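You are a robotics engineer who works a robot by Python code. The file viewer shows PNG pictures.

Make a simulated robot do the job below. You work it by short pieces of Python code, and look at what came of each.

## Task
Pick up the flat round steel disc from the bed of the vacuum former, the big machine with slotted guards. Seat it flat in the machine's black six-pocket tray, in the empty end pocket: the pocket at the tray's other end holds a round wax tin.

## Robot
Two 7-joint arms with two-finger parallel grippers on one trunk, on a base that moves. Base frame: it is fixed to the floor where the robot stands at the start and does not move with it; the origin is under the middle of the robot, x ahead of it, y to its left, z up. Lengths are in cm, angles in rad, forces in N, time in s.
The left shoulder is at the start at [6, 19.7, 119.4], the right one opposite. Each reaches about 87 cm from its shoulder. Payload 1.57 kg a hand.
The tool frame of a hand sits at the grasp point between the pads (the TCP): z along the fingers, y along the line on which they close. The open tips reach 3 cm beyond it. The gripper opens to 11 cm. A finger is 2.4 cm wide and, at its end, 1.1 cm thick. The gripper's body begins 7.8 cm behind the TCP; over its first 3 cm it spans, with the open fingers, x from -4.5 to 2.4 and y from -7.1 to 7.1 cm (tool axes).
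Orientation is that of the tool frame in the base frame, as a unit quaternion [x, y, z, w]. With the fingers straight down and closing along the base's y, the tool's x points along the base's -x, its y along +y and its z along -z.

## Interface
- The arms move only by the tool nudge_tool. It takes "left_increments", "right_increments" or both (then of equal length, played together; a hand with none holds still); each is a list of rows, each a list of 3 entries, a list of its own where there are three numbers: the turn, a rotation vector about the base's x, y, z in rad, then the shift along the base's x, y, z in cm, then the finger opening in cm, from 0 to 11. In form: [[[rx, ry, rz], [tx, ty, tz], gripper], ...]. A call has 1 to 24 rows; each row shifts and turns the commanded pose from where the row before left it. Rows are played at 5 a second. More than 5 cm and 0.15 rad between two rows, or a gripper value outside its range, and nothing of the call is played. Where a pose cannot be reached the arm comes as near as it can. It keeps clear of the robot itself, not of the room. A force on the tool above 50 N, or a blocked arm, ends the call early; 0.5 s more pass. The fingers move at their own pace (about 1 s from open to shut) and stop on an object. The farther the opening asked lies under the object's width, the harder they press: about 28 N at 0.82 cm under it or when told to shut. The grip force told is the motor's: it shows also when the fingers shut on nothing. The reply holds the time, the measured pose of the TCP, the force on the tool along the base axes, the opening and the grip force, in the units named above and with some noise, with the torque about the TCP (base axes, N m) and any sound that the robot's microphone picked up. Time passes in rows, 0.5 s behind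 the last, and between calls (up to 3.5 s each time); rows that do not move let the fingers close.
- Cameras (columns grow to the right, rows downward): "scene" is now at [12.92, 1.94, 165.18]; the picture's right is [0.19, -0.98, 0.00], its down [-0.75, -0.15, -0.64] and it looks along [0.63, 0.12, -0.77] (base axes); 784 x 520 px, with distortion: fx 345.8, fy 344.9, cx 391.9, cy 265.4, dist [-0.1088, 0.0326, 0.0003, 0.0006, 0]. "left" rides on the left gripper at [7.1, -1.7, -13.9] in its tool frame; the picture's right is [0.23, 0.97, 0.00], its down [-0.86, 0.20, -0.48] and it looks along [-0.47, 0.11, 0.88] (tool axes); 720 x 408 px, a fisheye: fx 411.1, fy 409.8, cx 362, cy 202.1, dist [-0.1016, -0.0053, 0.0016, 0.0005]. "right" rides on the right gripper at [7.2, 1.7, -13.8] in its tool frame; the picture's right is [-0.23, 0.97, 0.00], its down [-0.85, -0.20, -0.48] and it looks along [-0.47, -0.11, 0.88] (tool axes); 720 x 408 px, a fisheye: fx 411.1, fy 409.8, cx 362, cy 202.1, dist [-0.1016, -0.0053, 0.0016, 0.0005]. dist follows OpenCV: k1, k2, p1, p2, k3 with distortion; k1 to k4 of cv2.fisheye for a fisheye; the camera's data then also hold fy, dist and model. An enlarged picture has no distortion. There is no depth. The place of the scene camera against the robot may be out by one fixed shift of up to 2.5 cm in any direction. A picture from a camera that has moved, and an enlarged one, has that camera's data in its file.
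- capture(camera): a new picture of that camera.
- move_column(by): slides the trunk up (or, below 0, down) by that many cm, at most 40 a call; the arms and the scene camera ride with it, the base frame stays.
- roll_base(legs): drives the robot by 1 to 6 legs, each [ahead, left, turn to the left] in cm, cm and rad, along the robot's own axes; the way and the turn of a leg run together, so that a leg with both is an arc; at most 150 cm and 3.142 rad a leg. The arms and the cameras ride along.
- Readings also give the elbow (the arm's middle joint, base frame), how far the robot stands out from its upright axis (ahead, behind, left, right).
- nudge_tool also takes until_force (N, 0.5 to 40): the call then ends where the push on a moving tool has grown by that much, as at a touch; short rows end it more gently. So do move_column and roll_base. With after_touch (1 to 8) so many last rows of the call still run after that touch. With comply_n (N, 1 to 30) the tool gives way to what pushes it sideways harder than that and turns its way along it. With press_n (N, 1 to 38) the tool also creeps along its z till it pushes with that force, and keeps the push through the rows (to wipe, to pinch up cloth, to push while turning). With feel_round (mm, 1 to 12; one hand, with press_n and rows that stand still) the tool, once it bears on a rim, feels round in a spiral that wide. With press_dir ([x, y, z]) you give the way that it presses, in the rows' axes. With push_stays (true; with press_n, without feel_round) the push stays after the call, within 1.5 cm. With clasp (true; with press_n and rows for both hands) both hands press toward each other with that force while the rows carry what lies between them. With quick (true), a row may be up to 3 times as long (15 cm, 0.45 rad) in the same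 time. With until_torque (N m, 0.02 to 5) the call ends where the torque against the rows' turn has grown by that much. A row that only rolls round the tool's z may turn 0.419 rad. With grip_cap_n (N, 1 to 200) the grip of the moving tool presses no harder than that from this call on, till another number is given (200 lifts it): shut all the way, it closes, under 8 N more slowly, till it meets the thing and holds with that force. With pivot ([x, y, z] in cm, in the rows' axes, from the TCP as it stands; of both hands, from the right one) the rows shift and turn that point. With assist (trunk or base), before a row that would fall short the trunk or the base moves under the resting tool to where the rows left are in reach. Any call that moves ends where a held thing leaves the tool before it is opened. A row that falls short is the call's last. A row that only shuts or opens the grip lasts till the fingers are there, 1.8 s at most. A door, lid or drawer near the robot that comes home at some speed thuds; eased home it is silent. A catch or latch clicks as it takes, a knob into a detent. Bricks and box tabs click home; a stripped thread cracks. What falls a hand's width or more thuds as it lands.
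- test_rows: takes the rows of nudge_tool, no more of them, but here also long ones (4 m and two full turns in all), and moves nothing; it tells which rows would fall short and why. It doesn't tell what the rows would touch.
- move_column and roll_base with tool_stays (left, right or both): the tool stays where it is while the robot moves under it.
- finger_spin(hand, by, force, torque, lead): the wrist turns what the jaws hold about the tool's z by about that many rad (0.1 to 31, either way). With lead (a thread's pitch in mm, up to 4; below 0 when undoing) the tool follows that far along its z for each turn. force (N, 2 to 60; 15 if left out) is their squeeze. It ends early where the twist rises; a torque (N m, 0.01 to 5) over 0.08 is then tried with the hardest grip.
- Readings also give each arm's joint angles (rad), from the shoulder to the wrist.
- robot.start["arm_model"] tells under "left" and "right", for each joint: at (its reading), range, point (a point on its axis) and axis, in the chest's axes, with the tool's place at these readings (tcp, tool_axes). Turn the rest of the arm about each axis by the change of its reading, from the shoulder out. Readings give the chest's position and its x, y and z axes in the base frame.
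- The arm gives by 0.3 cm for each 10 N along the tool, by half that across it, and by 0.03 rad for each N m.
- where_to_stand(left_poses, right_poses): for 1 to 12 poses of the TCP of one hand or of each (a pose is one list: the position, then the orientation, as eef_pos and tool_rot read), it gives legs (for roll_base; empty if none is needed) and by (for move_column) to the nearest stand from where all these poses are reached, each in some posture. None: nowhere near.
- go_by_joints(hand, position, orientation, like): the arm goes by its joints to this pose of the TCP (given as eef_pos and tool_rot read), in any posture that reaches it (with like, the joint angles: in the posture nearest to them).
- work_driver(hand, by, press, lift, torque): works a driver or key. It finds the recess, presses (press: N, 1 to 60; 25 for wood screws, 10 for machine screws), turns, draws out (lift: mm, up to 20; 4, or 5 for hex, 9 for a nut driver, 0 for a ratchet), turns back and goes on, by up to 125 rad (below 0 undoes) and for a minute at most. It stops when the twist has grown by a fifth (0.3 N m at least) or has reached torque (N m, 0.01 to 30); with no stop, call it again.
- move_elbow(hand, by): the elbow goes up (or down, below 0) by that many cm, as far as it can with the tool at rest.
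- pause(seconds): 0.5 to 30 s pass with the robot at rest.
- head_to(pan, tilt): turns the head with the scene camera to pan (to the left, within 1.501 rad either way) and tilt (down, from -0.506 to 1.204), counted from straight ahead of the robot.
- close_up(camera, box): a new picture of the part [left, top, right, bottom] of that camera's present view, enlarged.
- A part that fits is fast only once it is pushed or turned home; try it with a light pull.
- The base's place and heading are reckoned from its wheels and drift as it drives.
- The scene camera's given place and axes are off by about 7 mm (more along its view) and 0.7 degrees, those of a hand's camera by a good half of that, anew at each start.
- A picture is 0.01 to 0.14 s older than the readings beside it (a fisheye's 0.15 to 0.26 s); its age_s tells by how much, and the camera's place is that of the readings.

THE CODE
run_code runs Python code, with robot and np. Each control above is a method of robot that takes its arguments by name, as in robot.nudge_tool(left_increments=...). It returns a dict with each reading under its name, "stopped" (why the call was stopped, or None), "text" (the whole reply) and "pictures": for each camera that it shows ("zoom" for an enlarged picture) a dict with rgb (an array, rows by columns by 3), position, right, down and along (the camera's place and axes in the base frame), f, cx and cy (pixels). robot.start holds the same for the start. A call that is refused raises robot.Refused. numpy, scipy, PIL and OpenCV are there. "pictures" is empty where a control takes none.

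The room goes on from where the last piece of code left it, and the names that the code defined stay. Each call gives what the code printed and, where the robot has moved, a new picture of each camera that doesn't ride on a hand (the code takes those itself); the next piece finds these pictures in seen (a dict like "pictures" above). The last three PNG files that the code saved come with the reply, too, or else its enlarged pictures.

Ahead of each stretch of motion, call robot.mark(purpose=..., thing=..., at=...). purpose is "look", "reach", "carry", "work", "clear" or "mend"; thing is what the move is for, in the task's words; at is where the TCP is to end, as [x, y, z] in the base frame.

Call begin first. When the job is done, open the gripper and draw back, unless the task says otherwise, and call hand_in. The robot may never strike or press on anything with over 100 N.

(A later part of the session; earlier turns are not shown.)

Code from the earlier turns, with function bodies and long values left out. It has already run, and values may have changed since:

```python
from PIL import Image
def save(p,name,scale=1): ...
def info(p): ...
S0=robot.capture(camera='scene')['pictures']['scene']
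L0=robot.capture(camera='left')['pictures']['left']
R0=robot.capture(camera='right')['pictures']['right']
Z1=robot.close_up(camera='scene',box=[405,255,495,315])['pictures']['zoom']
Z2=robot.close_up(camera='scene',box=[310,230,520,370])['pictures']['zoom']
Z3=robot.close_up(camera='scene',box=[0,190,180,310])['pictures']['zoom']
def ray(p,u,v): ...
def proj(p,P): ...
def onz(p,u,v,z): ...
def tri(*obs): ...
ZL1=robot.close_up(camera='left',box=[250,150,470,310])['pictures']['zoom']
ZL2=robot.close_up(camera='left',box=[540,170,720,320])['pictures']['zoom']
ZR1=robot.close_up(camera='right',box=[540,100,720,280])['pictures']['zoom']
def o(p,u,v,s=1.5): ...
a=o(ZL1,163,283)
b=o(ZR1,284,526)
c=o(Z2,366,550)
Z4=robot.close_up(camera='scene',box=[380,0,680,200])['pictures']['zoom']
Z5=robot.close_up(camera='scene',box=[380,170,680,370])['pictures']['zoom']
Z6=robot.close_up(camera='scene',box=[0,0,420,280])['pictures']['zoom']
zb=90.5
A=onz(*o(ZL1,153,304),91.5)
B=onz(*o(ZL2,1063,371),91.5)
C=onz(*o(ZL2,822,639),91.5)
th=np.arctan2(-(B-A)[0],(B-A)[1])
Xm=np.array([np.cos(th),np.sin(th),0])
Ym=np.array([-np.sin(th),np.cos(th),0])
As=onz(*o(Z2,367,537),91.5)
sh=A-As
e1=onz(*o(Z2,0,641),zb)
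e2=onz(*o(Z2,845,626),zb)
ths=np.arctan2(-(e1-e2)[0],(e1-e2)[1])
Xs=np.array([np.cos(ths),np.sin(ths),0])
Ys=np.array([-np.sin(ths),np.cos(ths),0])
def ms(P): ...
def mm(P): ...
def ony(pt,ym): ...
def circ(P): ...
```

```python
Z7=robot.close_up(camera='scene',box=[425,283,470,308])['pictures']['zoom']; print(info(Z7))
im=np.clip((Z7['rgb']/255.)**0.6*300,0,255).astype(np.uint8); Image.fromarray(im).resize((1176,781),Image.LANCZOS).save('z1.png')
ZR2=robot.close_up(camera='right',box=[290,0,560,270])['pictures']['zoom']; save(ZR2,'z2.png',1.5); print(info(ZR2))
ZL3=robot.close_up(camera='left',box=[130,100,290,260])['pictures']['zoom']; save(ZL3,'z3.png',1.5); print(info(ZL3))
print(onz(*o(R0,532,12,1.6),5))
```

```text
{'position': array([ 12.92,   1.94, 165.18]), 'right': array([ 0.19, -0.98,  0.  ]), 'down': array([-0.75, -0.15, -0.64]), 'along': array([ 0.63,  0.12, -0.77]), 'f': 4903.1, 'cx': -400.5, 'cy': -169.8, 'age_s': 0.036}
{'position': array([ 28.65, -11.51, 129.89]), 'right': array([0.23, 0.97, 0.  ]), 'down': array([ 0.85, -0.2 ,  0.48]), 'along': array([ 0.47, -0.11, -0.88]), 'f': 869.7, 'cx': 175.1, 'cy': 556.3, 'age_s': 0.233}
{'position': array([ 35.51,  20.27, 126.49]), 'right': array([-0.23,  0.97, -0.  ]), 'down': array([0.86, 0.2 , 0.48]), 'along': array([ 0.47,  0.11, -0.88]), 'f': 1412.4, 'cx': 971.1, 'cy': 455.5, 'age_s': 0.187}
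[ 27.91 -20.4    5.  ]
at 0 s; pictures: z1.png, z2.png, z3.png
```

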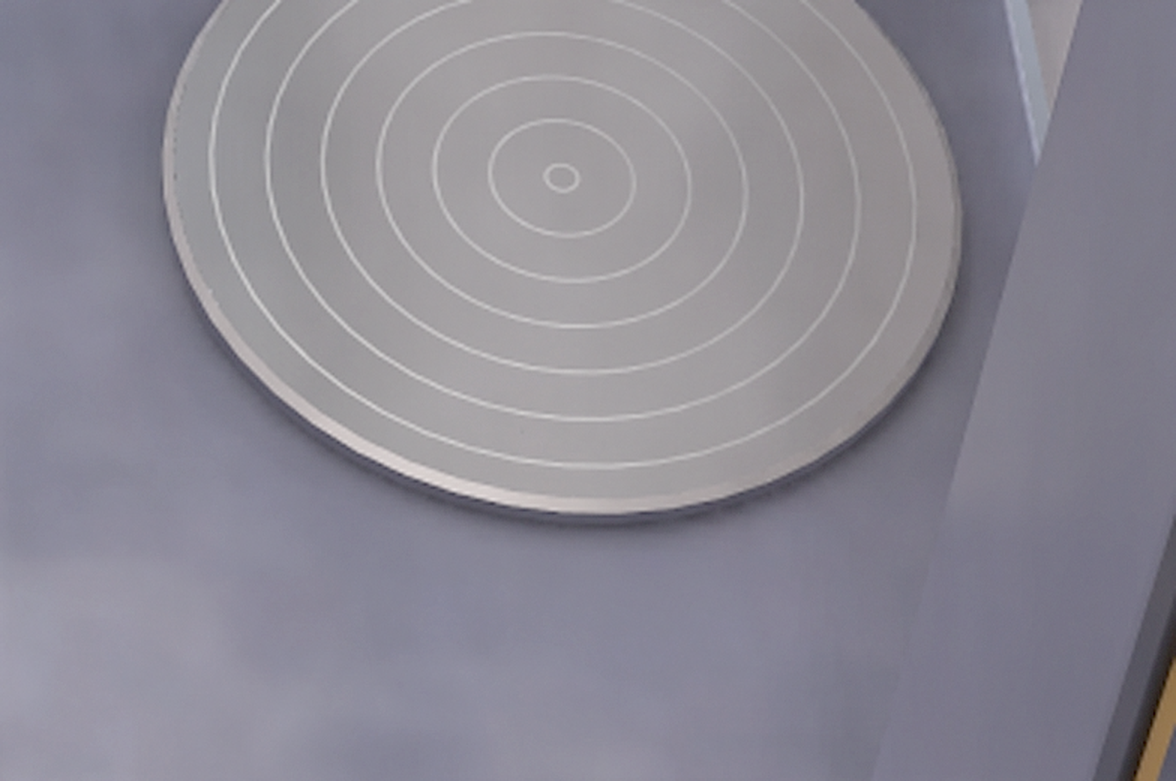

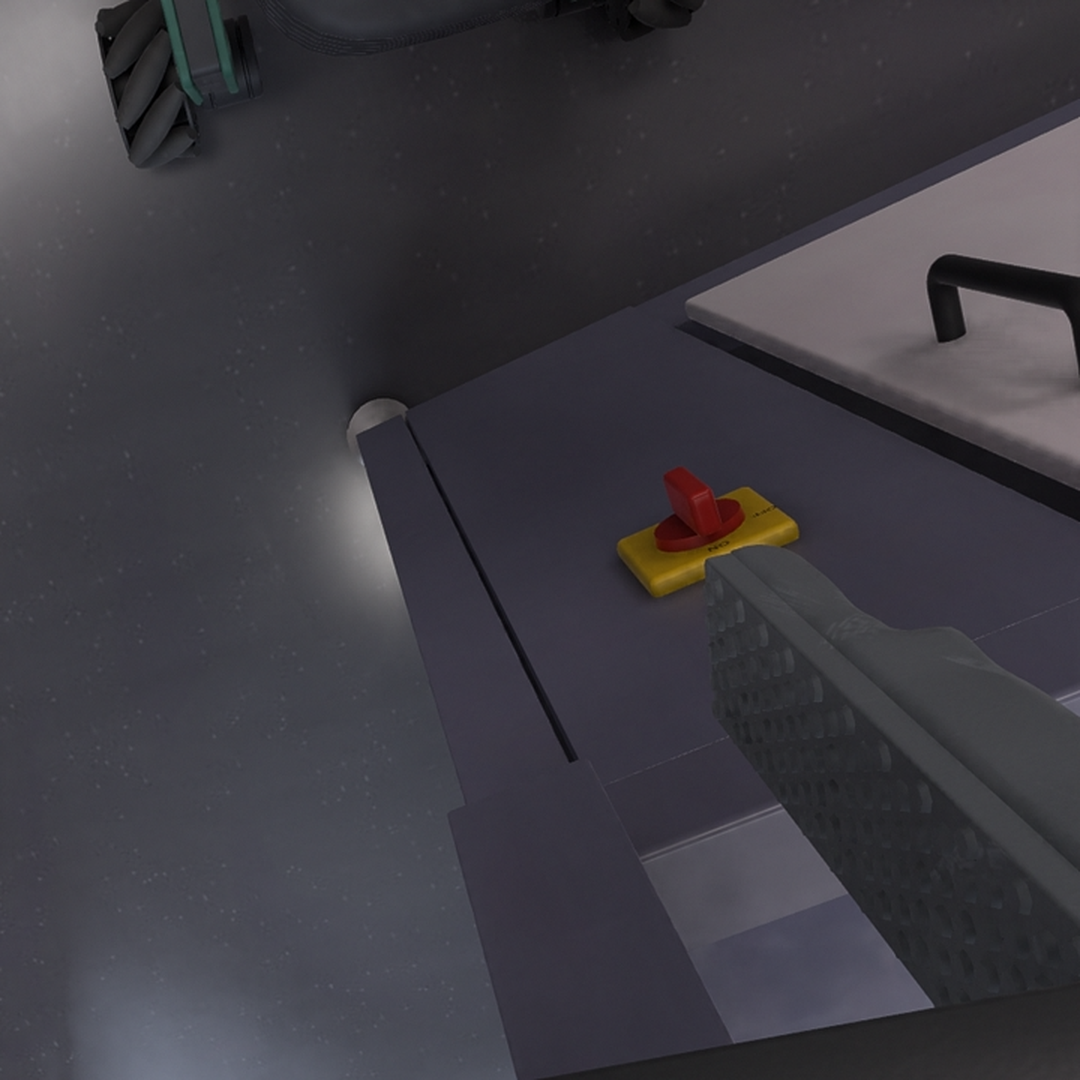

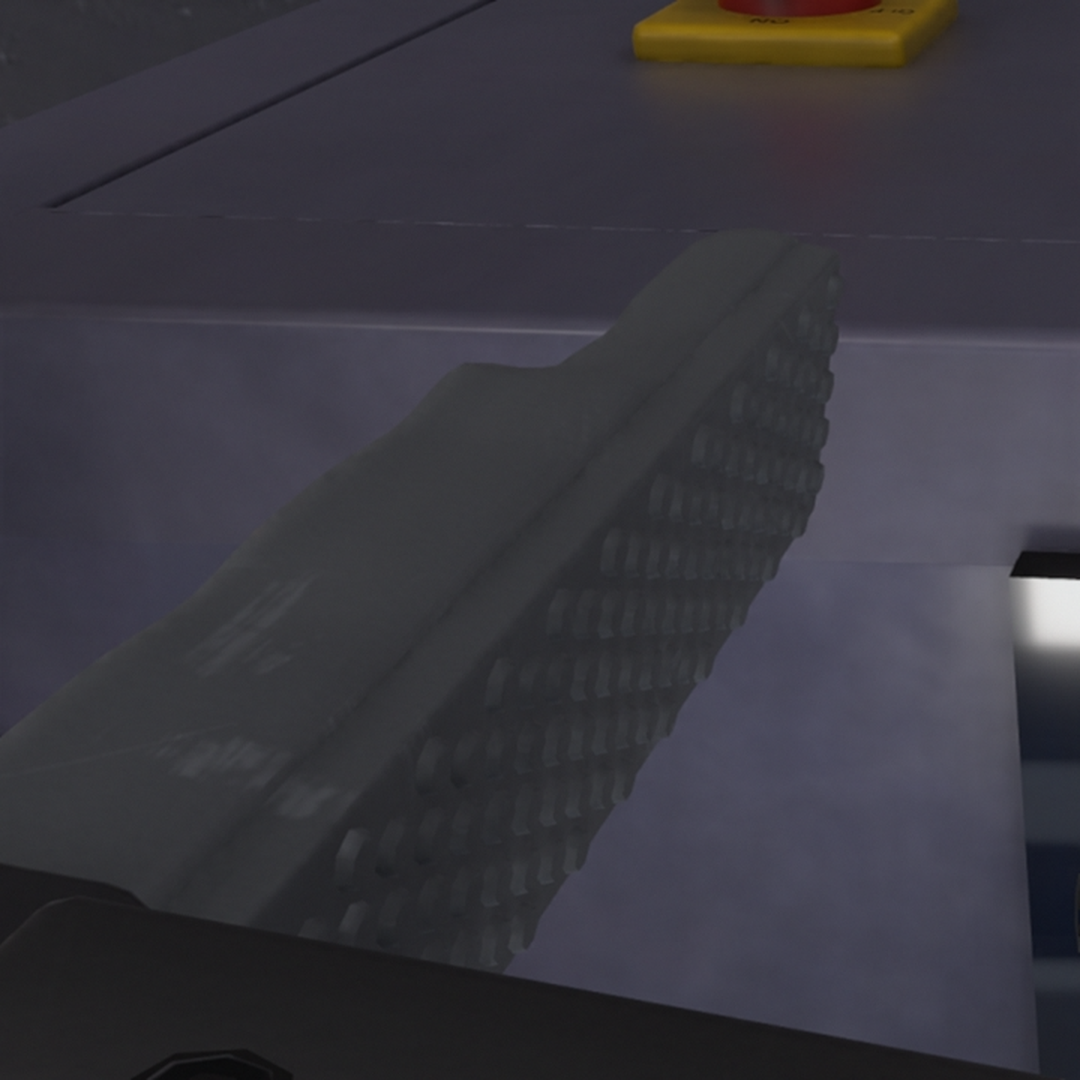

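```python
from scipy.spatial.transform import Rotation as Rot
st=robot.start
def tool_pt(pt,pos,q,y):
    R=Rot.from_quat(q).as_matrix(); oo,d=ray(*pt); oo=R.T@(oo-np.array(pos)); d=R.T@d
    return oo+d*(y-oo[1])/d[1]
for uv in [(706,563),(713,712),(934,1005),(1080,965),(800,672)]:
    print(uv,tool_pt(o(ZR2,*uv),st['right_eef_pos'],st['right_tool_rot'],5.55))
for uv in [(836,258),(820,490),(805,530),(505,965),(250,925),(600,530)]:
    print(uv,tool_pt(o(ZL3,*uv),st['left_eef_pos'],st['left_tool_rot'],-5.55))
def shifted(p): q=dict(p); q['position']=p['position']+sh; return q
print('housing bottom L',tri(o(ZR2,588,759),o(shifted(Z5),316,727)))
print('housing bottom R',tri(o(ZR2,448,813),o(shifted(Z5),394,725)))
ZR3=robot.close_up(camera='right',box=[690,120,720,190])['pictures']['zoom']; print(info(ZR3))
im=np.clip((ZR3['rgb']/255.)**0.6*300,0,255).astype(np.uint8); Image.fromarray(im).resize((1080,1080),Image.LANCZOS).save('z1.png')
ZL4=robot.close_up(camera='left',box=[450,165,530,245])['pictures']['zoom']; print(info(ZL4))
im=np.clip((ZL4['rgb']/255.)**0.6*300,0,255).astype(np.uint8); Image.fromarray(im).resize((1080,1080),Image.LANCZOS).save('z2.png')
Z8=robot.close_up(camera='scene',box=[270,275,375,345])['pictures']['zoom']; print(info(Z8))
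im=np.clip((Z8['rgb']/255.)**0.6*300,0,255).astype(np.uint8); Image.fromarray(im).resize((1176,781),Image.LANCZOS).save('z3.png')
```

```text
(706, 563) [1.6  5.55 0.7 ]
(713, 712) [-0.36  5.55  0.87]
(934, 1005) [-0.38  5.55 -5.11]
(1080, 965) [ 1.41  5.55 -7.07]
(800, 672) [ 1.44  5.55 -2.25]
(836, 258) [ 0.5  -5.55  3.54]
(820, 490) [-1.81 -5.55  3.81]
(805, 530) [-2.02 -5.55  3.37]
(505, 965) [-1.83 -5.55 -3.47]
(250, 925) [ 0.58 -5.55 -6.4 ]
(600, 530) [ 0.52 -5.55 -2.1 ]
housing bottom L (array([48.04, -5.57, 92.98]), [0.10086171047259744, 0.10086171047260417])
housing bottom R (array([ 48.92, -10.17,  93.15]), [0.17565049811747652, 0.1756504981174531])
{'position': array([ 28.65, -11.51, 129.89]), 'right': array([0.23, 0.97, 0.  ]), 'down': array([ 0.85, -0.2 ,  0.48]), 'along': array([ 0.47, -0.11, -0.88]), 'f': 2154.5, 'cx': -2532.6, 'cy': 780.6, 'age_s': 0.233}
{'position': array([ 35.51,  20.27, 126.49]), 'right': array([-0.23,  0.97, -0.  ]), 'down': array([0.86, 0.2 , 0.48]), 'along': array([ 0.47,  0.11, -0.88]), 'f': 2685.9, 'cx': -529.9, 'cy': 338.9, 'age_s': 0.187}
{'position': array([ 12.92,   1.94, 165.18]), 'right': array([ 0.19, -0.98,  0.  ]), 'down': array([-0.75, -0.15, -0.64]), 'along': array([ 0.63,  0.12, -0.77]), 'f': 2507.3, 'cx': 904.2, 'cy': -69.7, 'age_s': 0.036}
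at 0 s; pictures: z1.png, z2.png, z3.png
```

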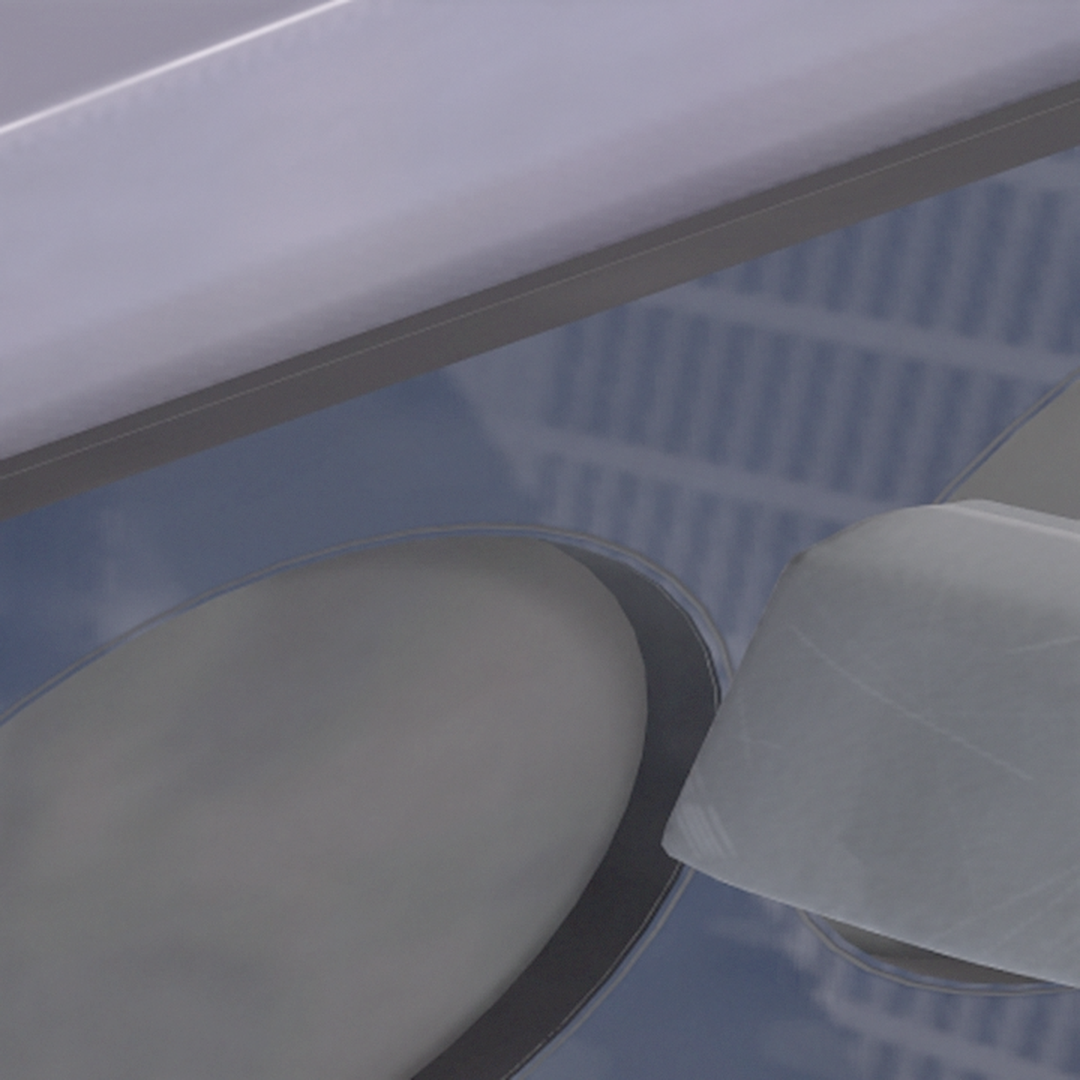

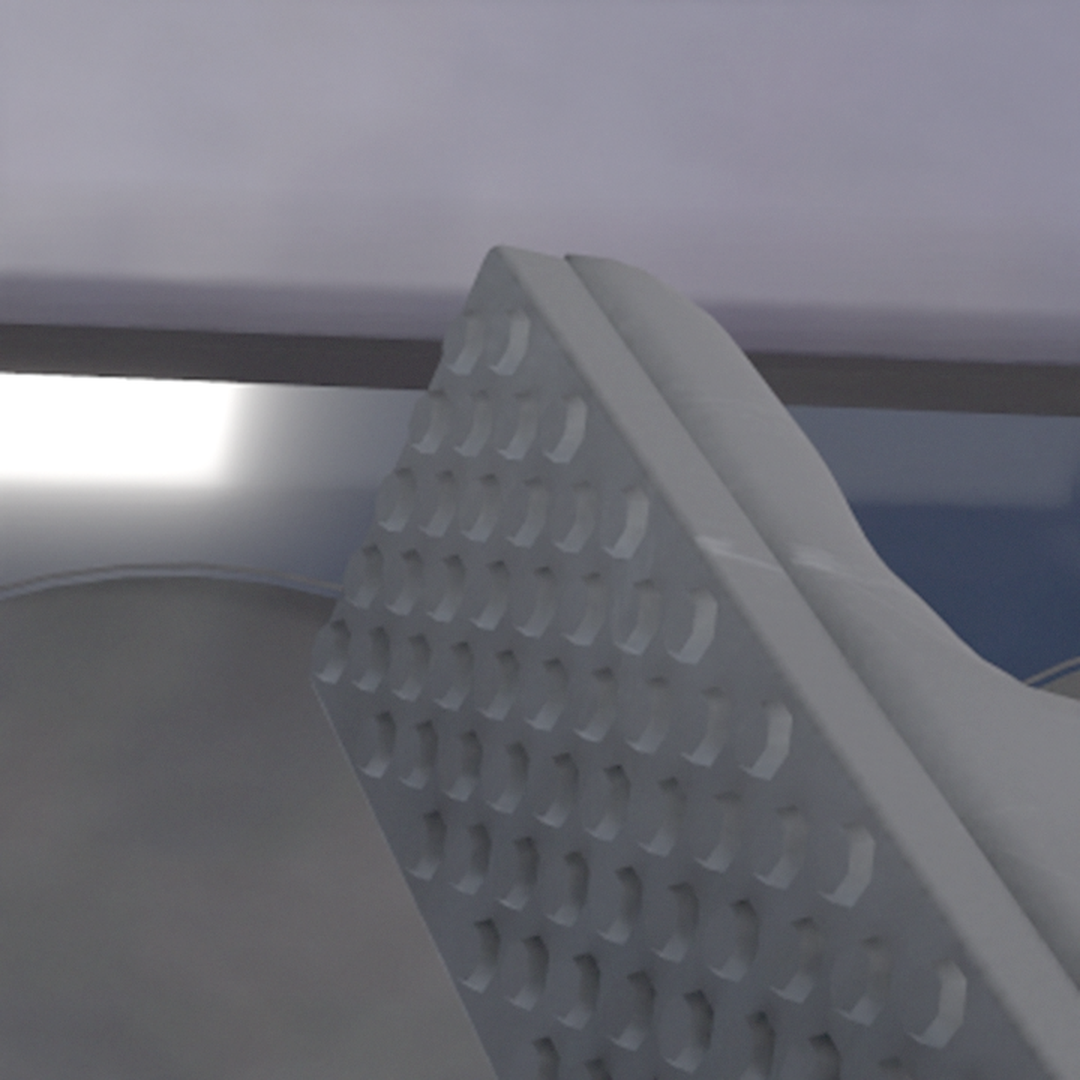

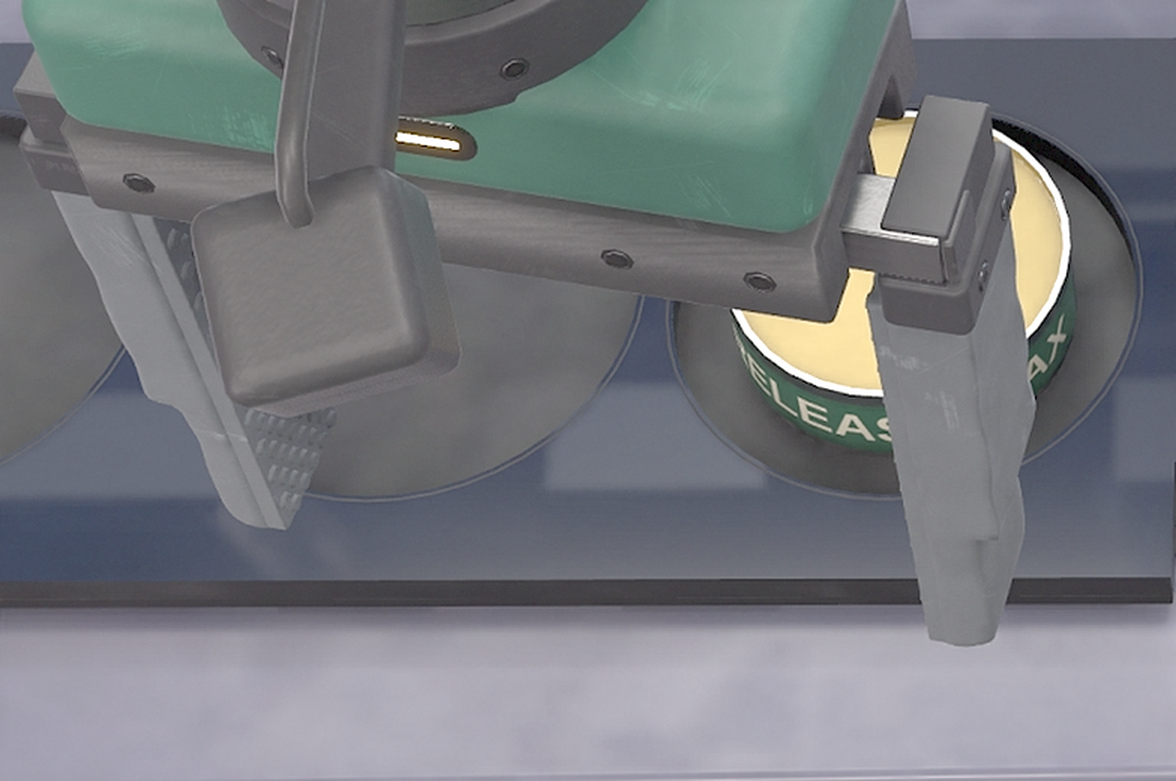

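```python
def gsave(p,name,g=0.6,k=300,s=1.5):
    im=np.clip((p['rgb']/255.)**g*k,0,255).astype(np.uint8); im=Image.fromarray(im); im.resize((int(im.width*s),int(im.height*s)),Image.LANCZOS).save(name)
ZL5=robot.close_up(camera='left',box=[190,110,270,190])['pictures']['zoom']; gsave(ZL5,'z1.png',0.8,500)
ZR4=robot.close_up(camera='right',box=[475,110,555,190])['pictures']['zoom']; gsave(ZR4,'z2.png',0.8,500)
ZR5=robot.close_up(camera='right',box=[205,165,285,245])['pictures']['zoom']; gsave(ZR5,'z3.png',0.8,500)
```

```text
at 0 s; pictures: z1.png, z2.png, z3.png
```

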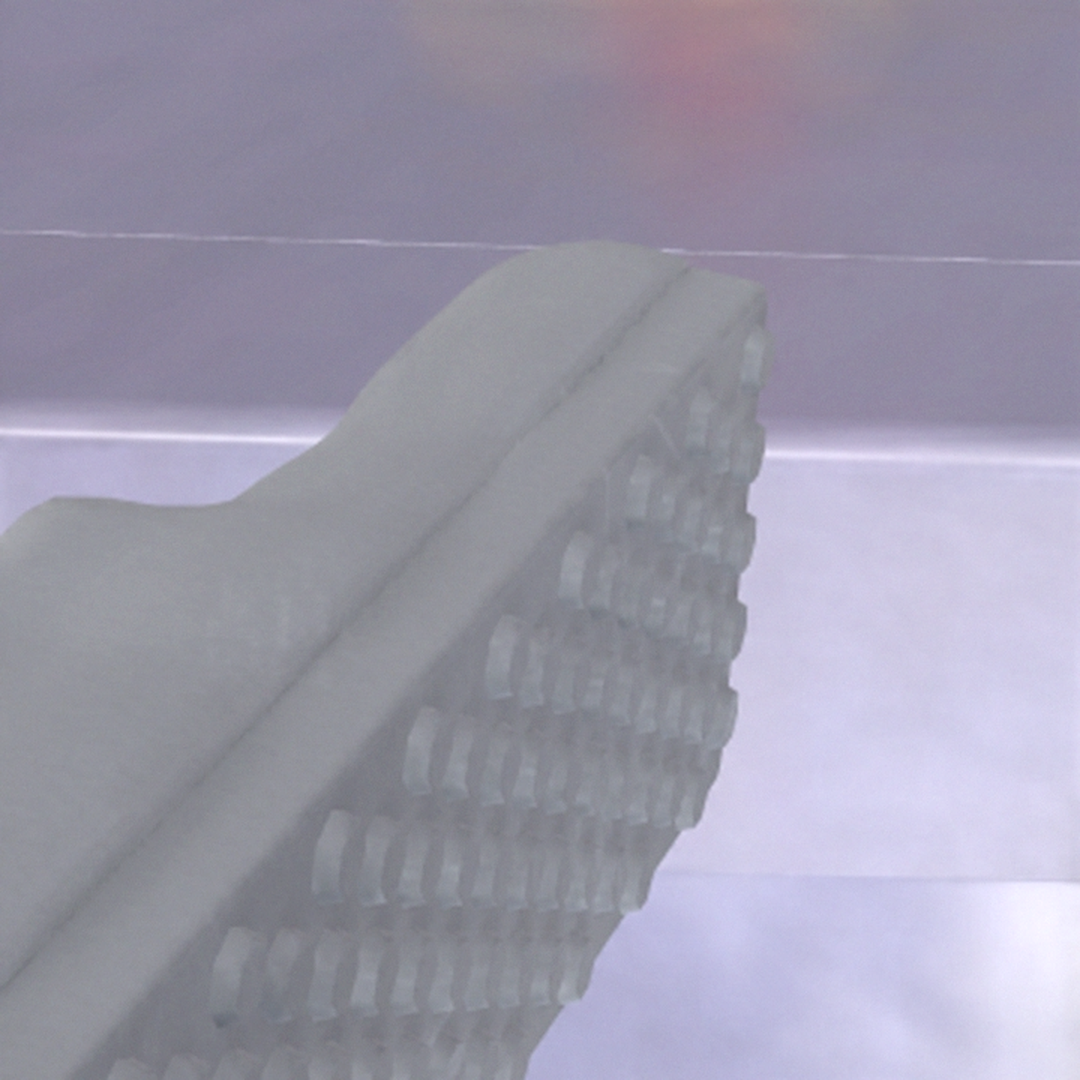

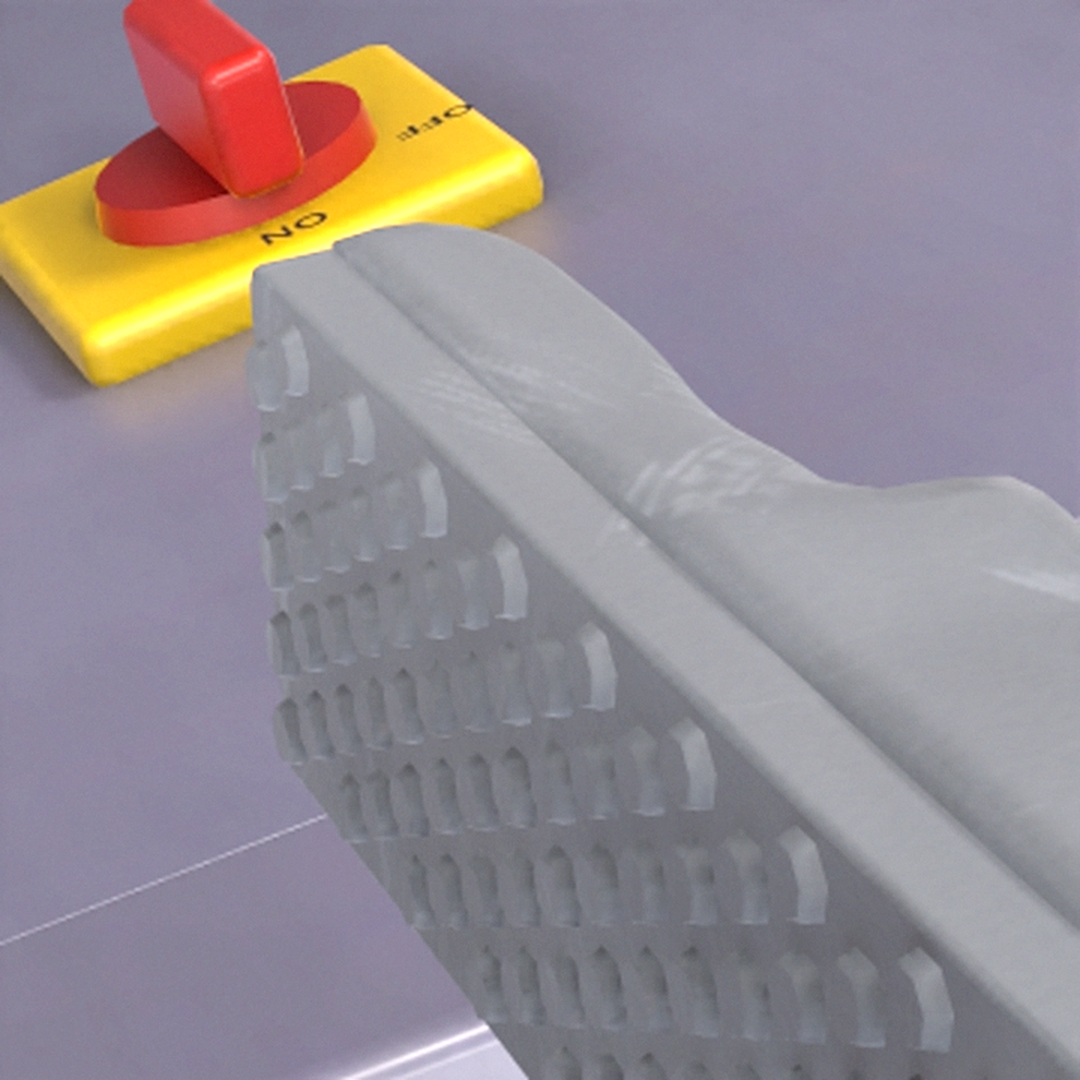

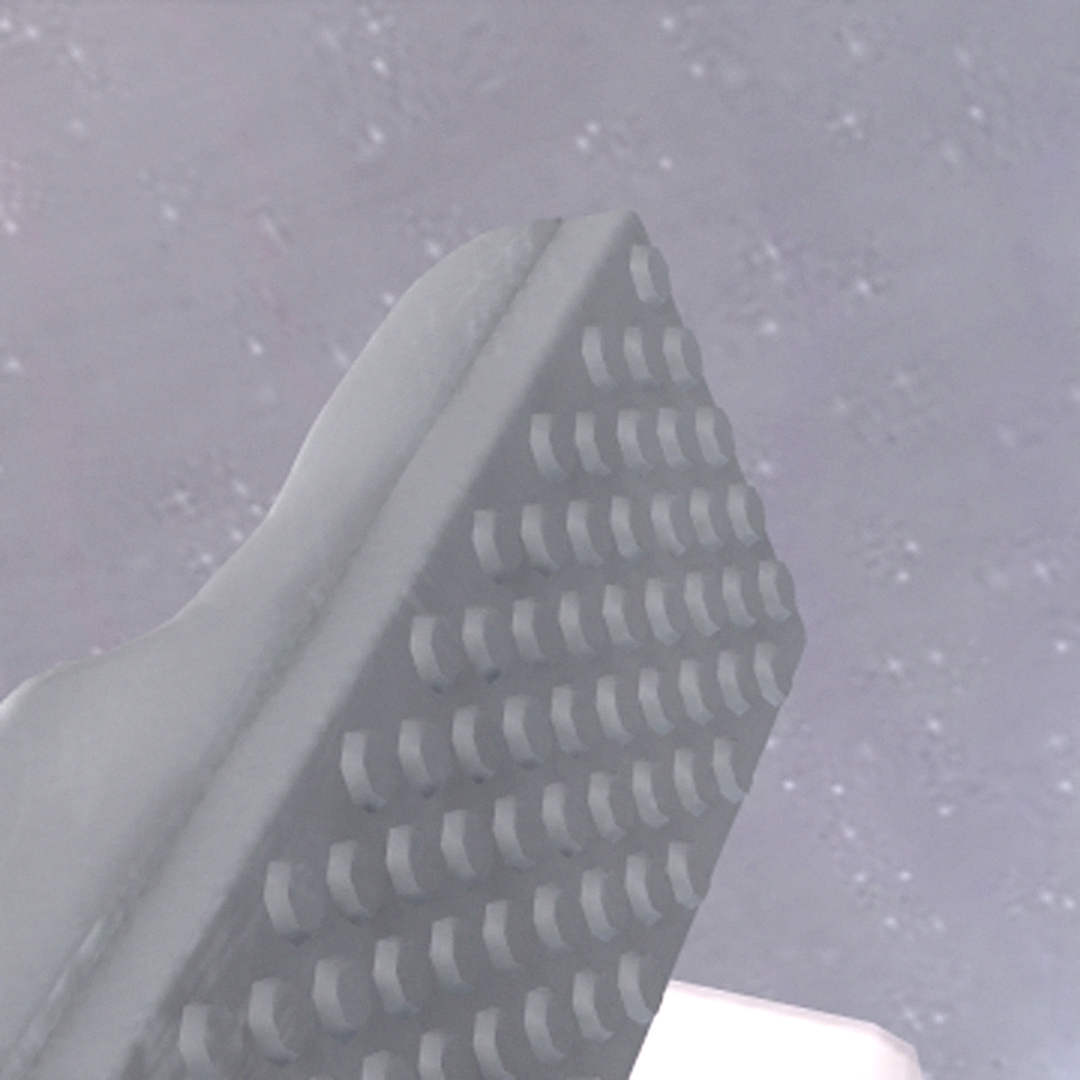

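```python
from scipy.optimize import least_squares
PL=(np.array(st['left_eef_pos']),Rot.from_quat(st['left_tool_rot']).as_matrix())
PR=(np.array(st['right_eef_pos']),Rot.from_quat(st['right_tool_rot']).as_matrix())
def cam_in_tool(p,P):
    M=np.stack([p['right'],p['down'],p['along']],1); return P[1].T@(p['position']-P[0]),P[1].T@M
cL,ML=cam_in_tool(L0,PL); cR,MR=cam_in_tool(R0,PR); print(cL,cR); print(np.round(ML,4).tolist())
def dcam(pt):
    p=pt[0]; M=np.stack([p['right'],p['down'],p['along']],1); return M.T@ray(*pt)[1]
obsL=dict(c=[(o(ZL4,495,244),1,1),(o(ZL4,311,678),-1,1),(o(ZL5,768,284),1,-1),(o(ZL5,719,778),-1,-1)],
 e=[(o(ZL4,1075,1075),1,1),(o(ZL4,498,1075),-1,1),(o(ZL5,75,1075),1,-1),(o(ZL5,548,1025),-1,-1),(o(ZL3,505,965),-1,-1)])
obsR=dict(c=[(o(ZR4,251,267),1,1),(o(ZR4,283,757),-1,1),(o(ZR5,634,207),1,-1),(o(ZR5,808,642),-1,-1)],
 e=[(o(ZR4,1078,1075),1,1),(o(ZR4,524,1075),-1,1),(o(ZR5,122,1075),1,-1),(o(ZR5,631,1075),-1,-1),(o(ZR2,934,1005),-1,1)])
def res_cam(x,c,M,obs,w,g,zt):
    cc=c+x[:3]; MM=Rot.from_rotvec(x[3:6]).as_matrix()@M; r=[]
    for pt,sx,sy in obs['c']:
        d=MM@dcam(pt); v=np.array([sx*w,sy*g,zt])-cc; r+=list(np.cross(d,v)/0.02)
    for pt,sx,sy in obs['e']:
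        d=MM@dcam(pt); n=np.cross(d,[0,0,1]); n/=np.linalg.norm(n); r.append(n@(np.array([sx*w,sy*g,0])-cc)/0.02)
    return r+list(x[:3]/0.3)+list(x[3:6]/0.005)
def f(x): return res_cam(x[:6],cL,ML,obsL,*x[12:])+res_cam(x[6:12],cR,MR,obsR,*x[12:])+[(x[13]-5.55)/0.05,(x[14]-3)/0.1]
s=least_squares(f,np.r_[np.zeros(12),1.05,5.55,3]); print(np.round(s.x,4).tolist(),s.cost); print(s.fun)
calL=s.x[:6];calR=s.x[6:12]
def cal(p,hand='L',x=None):
    M0,xx=(ML,calL) if hand=='L' else (MR,calR)
    if x is not None: xx=x
    M=np.stack([p['right'],p['down'],p['along']],1); Rt=M@np.linalg.inv(M0)
    q=dict(p); q['position']=p['position']+Rt@xx[:3]; M2=Rt@Rot.from_rotvec(xx[3:]).as_matrix()@M0
    q['right'],q['down'],q['along']=M2.T; return q
print(tri(o(cal(ZL1),153,304),o(cal(ZR1,'R'),299,534)))
print(tri(o(cal(ZL1),163,283),o(cal(ZR1,'R'),284,526)))
```

```text
[  6.95  -1.65 -14.01] [  7.04   1.67 -13.78]
[[0.2282, -0.8562, -0.4634], [0.9736, 0.2004, 0.109], [-0.0005, -0.4761, 0.8793]]
[0.1819, -0.2355, 0.284, 0.0019, 0.0064, -0.0044, 0.2966, -0.5693, 0.0567, -0.0014, 0.0022, 0.0018, 1.169, 5.5595, 2.9621] 7.559745284735916
[-0.13  0.12 -0.1   0.07  0.39 -0.14  0.    0.12  0.03  0.49 -0.13  0.22
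 -1.1   0.71 -0.66  0.38  0.79  0.61 -0.78  0.95  0.38  1.28 -0.88  0.5
  0.61  0.02 -0.48 -0.76 -0.04  0.15 -0.04  0.04 -0.14  0.35  0.07 -0.52
  0.28 -0.13  0.16  0.12  0.99 -1.9   0.19 -0.28  0.45  0.36  0.19 -0.38]
(array([53.41, 15.93, 91.  ]), [0.005034150743650482, 0.0050341507436072064])
(array([53.43, 15.94, 90.02]), [0.05289513004820149, 0.05289513004819526])
at 0 s; pictures: none, as the robot has not moved
```

```python
zb=90.0; zt=91.0
A=onz(*o(cal(ZL1),153,304),zt); B=onz(*o(cal(ZL2),1063,371),zt); C=onz(*o(cal(ZL2),822,639),zt)
th=np.arctan2(-(B-A)[0],(B-A)[1]); print(A,B,C,np.linalg.norm(B-A),np.linalg.norm(C-B),'th',th, np.arctan2((C-B)[1],(C-B)[0]))
Xm=np.array([np.cos(th),np.sin(th),0]);Ym=np.array([-np.sin(th),np.cos(th),0]);Zm=np.array([0,0,1.])
As=onz(*o(Z2,367,537),zt); sh=A-As; print('shift',sh)
p1=circ([onz(*o(cal(ZL1),u,v),zt) for u,v in [(216,605),(452,404),(706,605),(300,457),(620,460),(650,735),(290,755)]]);print(p1)
p6=circ([onz(*o(cal(ZL2),u,v),zt) for u,v in [(654,555),(715,602),(942,450),(880,406),(750,445),(850,557)]]);print(p6)
dd=circ([onz(*o(Z1,u,v),90.3) for u,v in [(295,385),(778,420),(510,213),(560,598),(360,262),(700,280),(720,542),(370,530)]]);print(dd)
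dm=ms(np.r_[dd[0],90.3]); D=A+dm[0]*Xm+dm[1]*Ym; D[2]=90; print(dm,D)
K6=np.r_[p6[0],zt]
print('housing bottom L',tri(o(cal(ZR2,'R'),588,759),o(shifted(Z5),316,727)))
print('housing bottom R',tri(o(cal(ZR2,'R'),448,813),o(shifted(Z5),394,725)))
print('wheel',onz(*o(cal(ZR2,'R'),133,165),7.5),onz(*o(cal(ZR2,'R'),195,150),7.5))
def Rtool(az,phi):
    # az: horizontal direction of tool +x (camera side, the side the wrist leans to)
    h=np.array([np.cos(az),np.sin(az),0]); z=-(np.sin(phi)*h+np.cos(phi)*Zm); x=np.cos(phi)*h-np.sin(phi)*Zm
    return np.stack([x,np.cross(z,x),z],1)
corner=np.array([1.2,0,3.0])
def tcp_for(center,az,phi,s=0.25):
    R=Rtool(az,phi); h=np.array([np.cos(az),np.sin(az),0]); return center+s*h-R@corner,R
phi=np.radians(18)
Pg,Rg=tcp_for(D,th+np.pi/2,phi); Pp,Rp=tcp_for(K6,th+np.pi,phi)
Wg=Pg-24.3*Rg[:,2]; Wp=Pp-24.3*Rp[:,2]; print(Pg,Wg,mm(Wg),Pp,Wp)
for bx,by,h in [(5,12,-.25),(5,10,-.25),(6,11,-.27),(6,12,-.3),(7,10,-.22)]:
    R=Rot.from_rotvec([0,0,h]).as_matrix(); b=np.array([bx,by,0])
    S=b+R@[5.6,19.9,119.4]
    print(bx,by,h,np.linalg.norm(Wg-S),np.linalg.norm(Wp-S),'wheel',mm(b+R@[29,27,0]),'rhand',b+R@[35.3,-12.7,116],b+R@[40.2,-5.6,116])
r=robot.where_to_stand(left_poses=[list(Pg)+list(Rot.from_matrix(Rg).as_quat()),list(Pp)+list(Rot.from_matrix(Rp).as_quat())]); print(r['text'])
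```

```text
[53.41 15.93 91.  ] [39.89 86.42 91.  ] [54.73 89.33 91.  ] 71.77911180705162 15.11791078511198 th 0.18946297451298752 0.19356912161267079
shift [-0.44  1.83  0.  ]
(array([59.67, 23.73]), np.float64(5.501842311893786), array([-0.02,  0.07,  0.05, -0.08, -0.01, -0.08,  0.07]))
(array([48.47, 81.36]), np.float64(5.428432608387592), array([ 0.07,  0.12,  0.16,  0.05, -0.17, -0.24]))
(array([70.45, -1.78]), np.float64(5.015748673891132), array([ 0.02,  0.03,  0.01,  0.  , -0.02, -0.02, -0.02, -0.01]))
[ 12.88 -19.02  90.3 ] [69.64 -0.33 90.  ]
housing bottom L (array([47.92, -6.01, 92.2 ]), [0.0031007186552341466, 0.003100718655248118])
housing bottom R (array([ 48.84, -10.68,  92.3 ]), [0.0797333936350377, 0.07973339363504835])
wheel [ 28.52 -23.07   7.5 ] [ 28.64 -17.75   7.5 ]
[69.63 -0.29 93.22] [ 68.22   7.08 116.33] [ 12.88 -11.48 116.33] [48.44 81.36 94.22] [ 41.06  79.94 117.33]
5 12 -0.25 57.66483127425762 56.30312763375764 wheel [-10.55  17.35   0.  ] rhand [ 36.06  -9.04 116.  ] [ 42.56  -3.37 116.  ]
5 10 -0.25 56.90317196486224 58.08809921622328 wheel [-10.93  15.39   0.  ] rhand [ 36.06 -11.04 116.  ] [ 42.56  -5.37 116.  ]
6 11 -0.27 55.94579253305825 56.78722476232153 wheel [-9.52 15.43  0.  ] rhand [ 36.63 -10.66 116.  ] [ 43.25  -5.12 116.  ]
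6 12 -0.3 55.726927573980674 55.956482315854416 wheel [-9.01 15.26  0.  ] rhand [ 35.97 -10.56 116.  ] [ 42.75  -5.23 116.  ]
7 10 -0.22 55.66461882742259 57.18360022720964 wheel [-9.34 16.14  0.  ] rhand [ 38.68 -10.1  116.  ] [ 45.01  -4.24 116.  ]
legs: [[15.0, 15.0, 0.0]]
by: 0.0
at 0 s; pictures: scene
```

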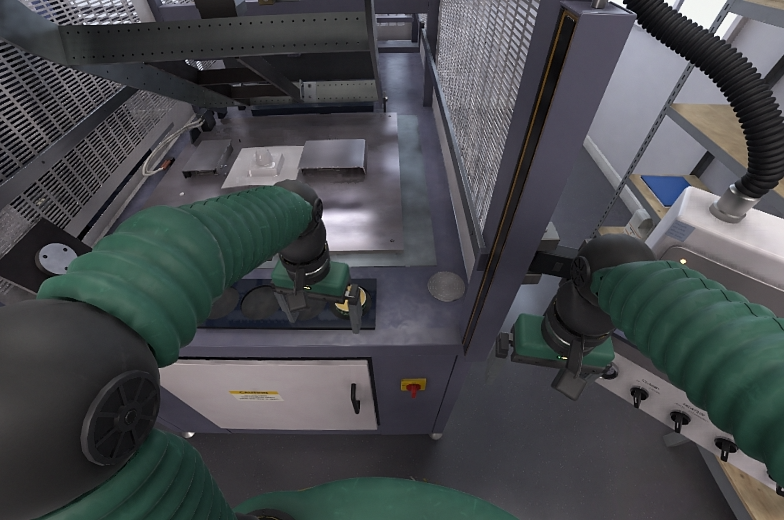

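```python
ZL6=robot.close_up(camera='left',box=[200,0,700,30])['pictures']['zoom']; gsave(ZL6,'z1.png'); print(info(ZL6))
for P in [(-16,45,0),(0,45,0),(20,40,0),(40,31,0)]: print(P,proj(cal(ZL6),P)*1.5)
ZL7=robot.close_up(camera='left',box=[660,170,720,400])['pictures']['zoom']; gsave(ZL7,'z2.png'); print(info(ZL7))
print(tri(o(cal(ZL2),953,749),o(shifted(Z3),288,222)))
```

```text
{'position': array([ 35.51,  20.27, 126.49]), 'right': array([-0.23,  0.97, -0.  ]), 'down': array([0.86, 0.2 , 0.48]), 'along': array([ 0.47,  0.11, -0.88]), 'f': 333.6, 'cx': 161.9, 'cy': 605.2, 'age_s': 0.187}
(-16, 45, 0) [[443.51 362.98]]
(0, 45, 0) [[409.4  474.13]]
(20, 40, 0) [[351.15 585.14]]
(40, 31, 0) [[284.88 675.03]]
{'position': array([ 35.51,  20.27, 126.49]), 'right': array([-0.23,  0.97, -0.  ]), 'down': array([0.86, 0.2 , 0.48]), 'along': array([ 0.47,  0.11, -0.88]), 'f': 316.4, 'cx': 41.3, 'cy': 41.3, 'age_s': 0.187}
(array([ 88.94, 190.5 ,  57.7 ]), [5.370217933160848, 5.370217933160862])
at 0 s; pictures: z1.png, z2.png
```

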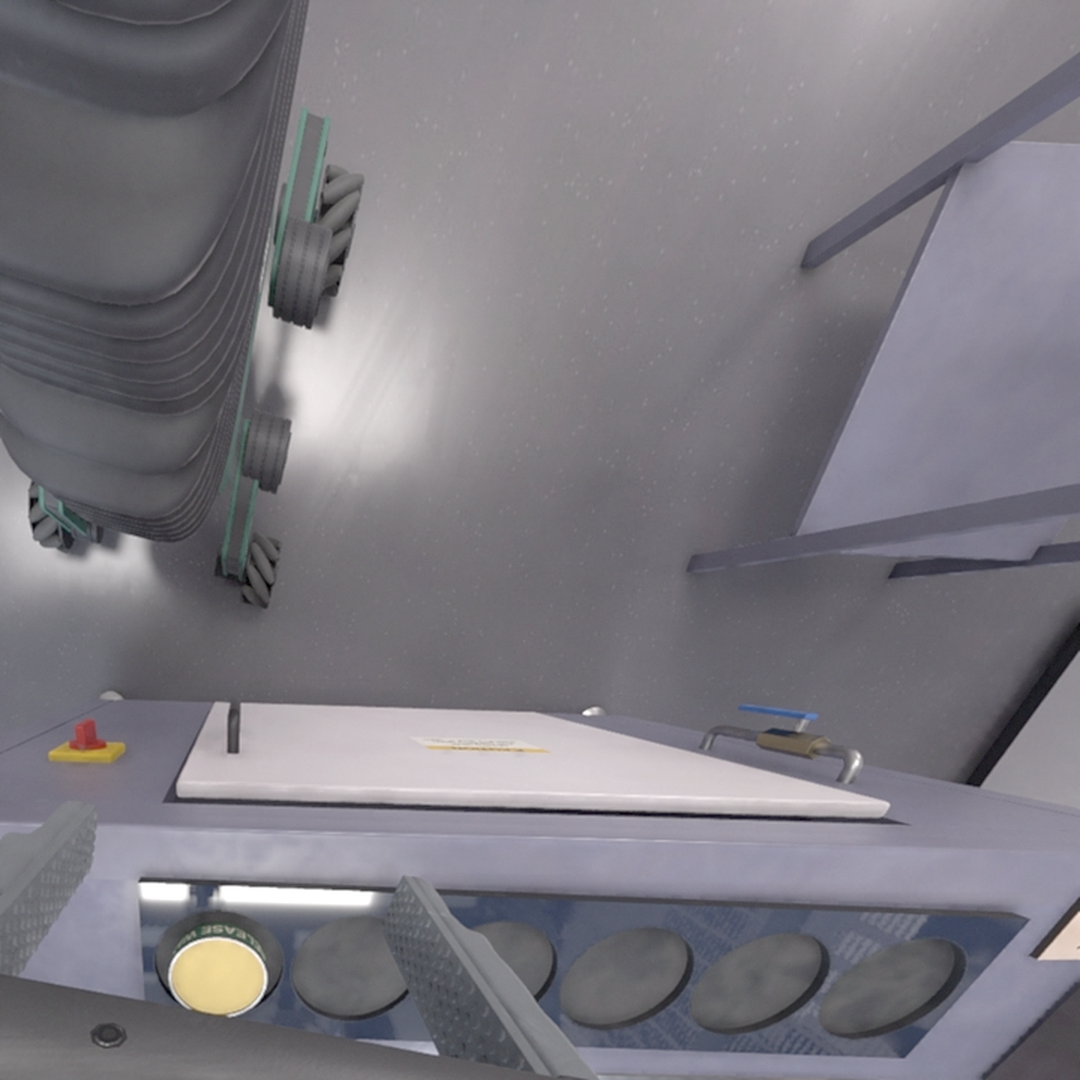

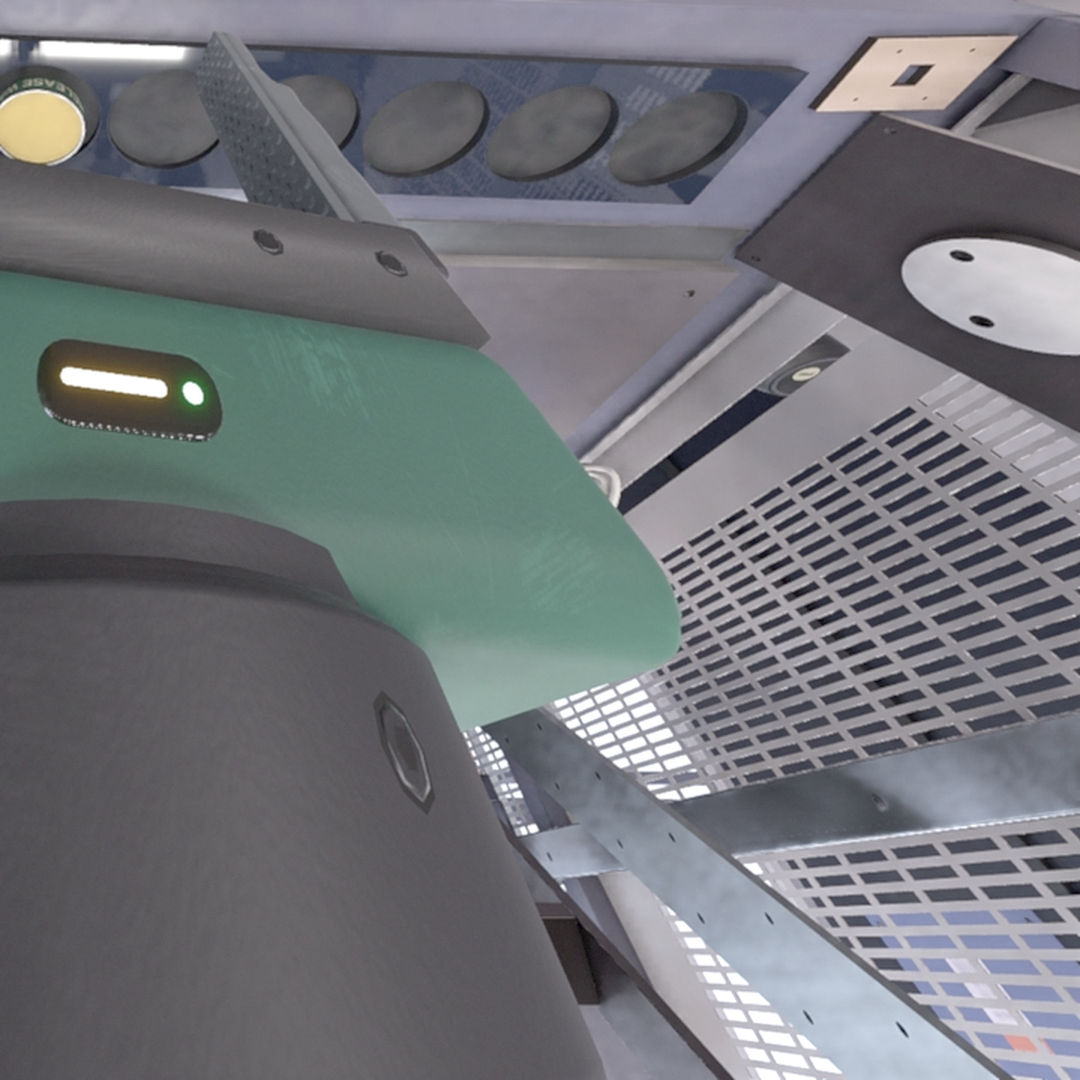

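```python
robot.mark(purpose='reach',thing='flat round steel disc',at=[float(v) for v in Pg])
r=robot.roll_base(legs=[[3.5,12.4,-0.254]]); print(r['text'])
S1=robot.capture(camera='scene')['pictures']['scene']; print(info(S1))
L1=robot.capture(camera='left')['pictures']['left']; save(L1,'l1.png',1.6)
```

```text
time: 1.9
left_eef_pos: [51.62, 22.58, 112.46]
left_tool_rot: [0.127, 0.992, -0.001, -0.001]
left_contact_force: [-0.4, -0.5, 0.1]
left_ft_torque: [0.01, 0.01, -0.01]
left_gripper_width: 11.03
left_finger_force: 0.0
left_joint angles: [0.04, 0.145, -0.024, 1.958, 0.005, 1.038, -0.066]
left_elbow: [23.46, 27.66, 149.59]
right_eef_pos: [36.32, -9.8, 116.06]
right_tool_rot: [0.125, 0.992, 0.0, -0.001]
right_contact_force: [0.6, 0.4, 0.3]
right_ft_torque: [-0.03, 0.06, 0.0]
right_gripper_width: 10.99
right_finger_force: 0.0
right_joint angles: [-0.094, -0.089, 0.115, 2.101, 0.012, 1.129, 0.204]
right_elbow: [6.77, -8.75, 150.58]
trunk travel left (down, up): [-68.9, 30.1]
robot x, y, heading: [4.91, 11.93, -0.247]
stands out: [47.0, 32.6, 30.7, 30.0]
chest position: [5.18, 11.86, 119.19]
chest axes: [[0.9683, -0.25, -0.0013], [0.25, 0.9683, -0.0014], [0.0016, 0.001, 1.0]]
head pan, tilt: [0.194, 0.869]
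{'position': array([ 18.  ,  10.67, 165.18]), 'right': array([-0.06, -1.  ,  0.  ]), 'down': array([-0.76,  0.04, -0.64]), 'along': array([ 0.64, -0.04, -0.77]), 'f': 345.8, 'cx': 391.9, 'cy': 265.4, 'fy': 344.9, 'dist': array([-0.11,  0.03,  0.  ,  0.  ,  0.  ]), 'model': 'radial', 'age_s': 0.039}
at 2 s; pictures: scene, l1.png
```

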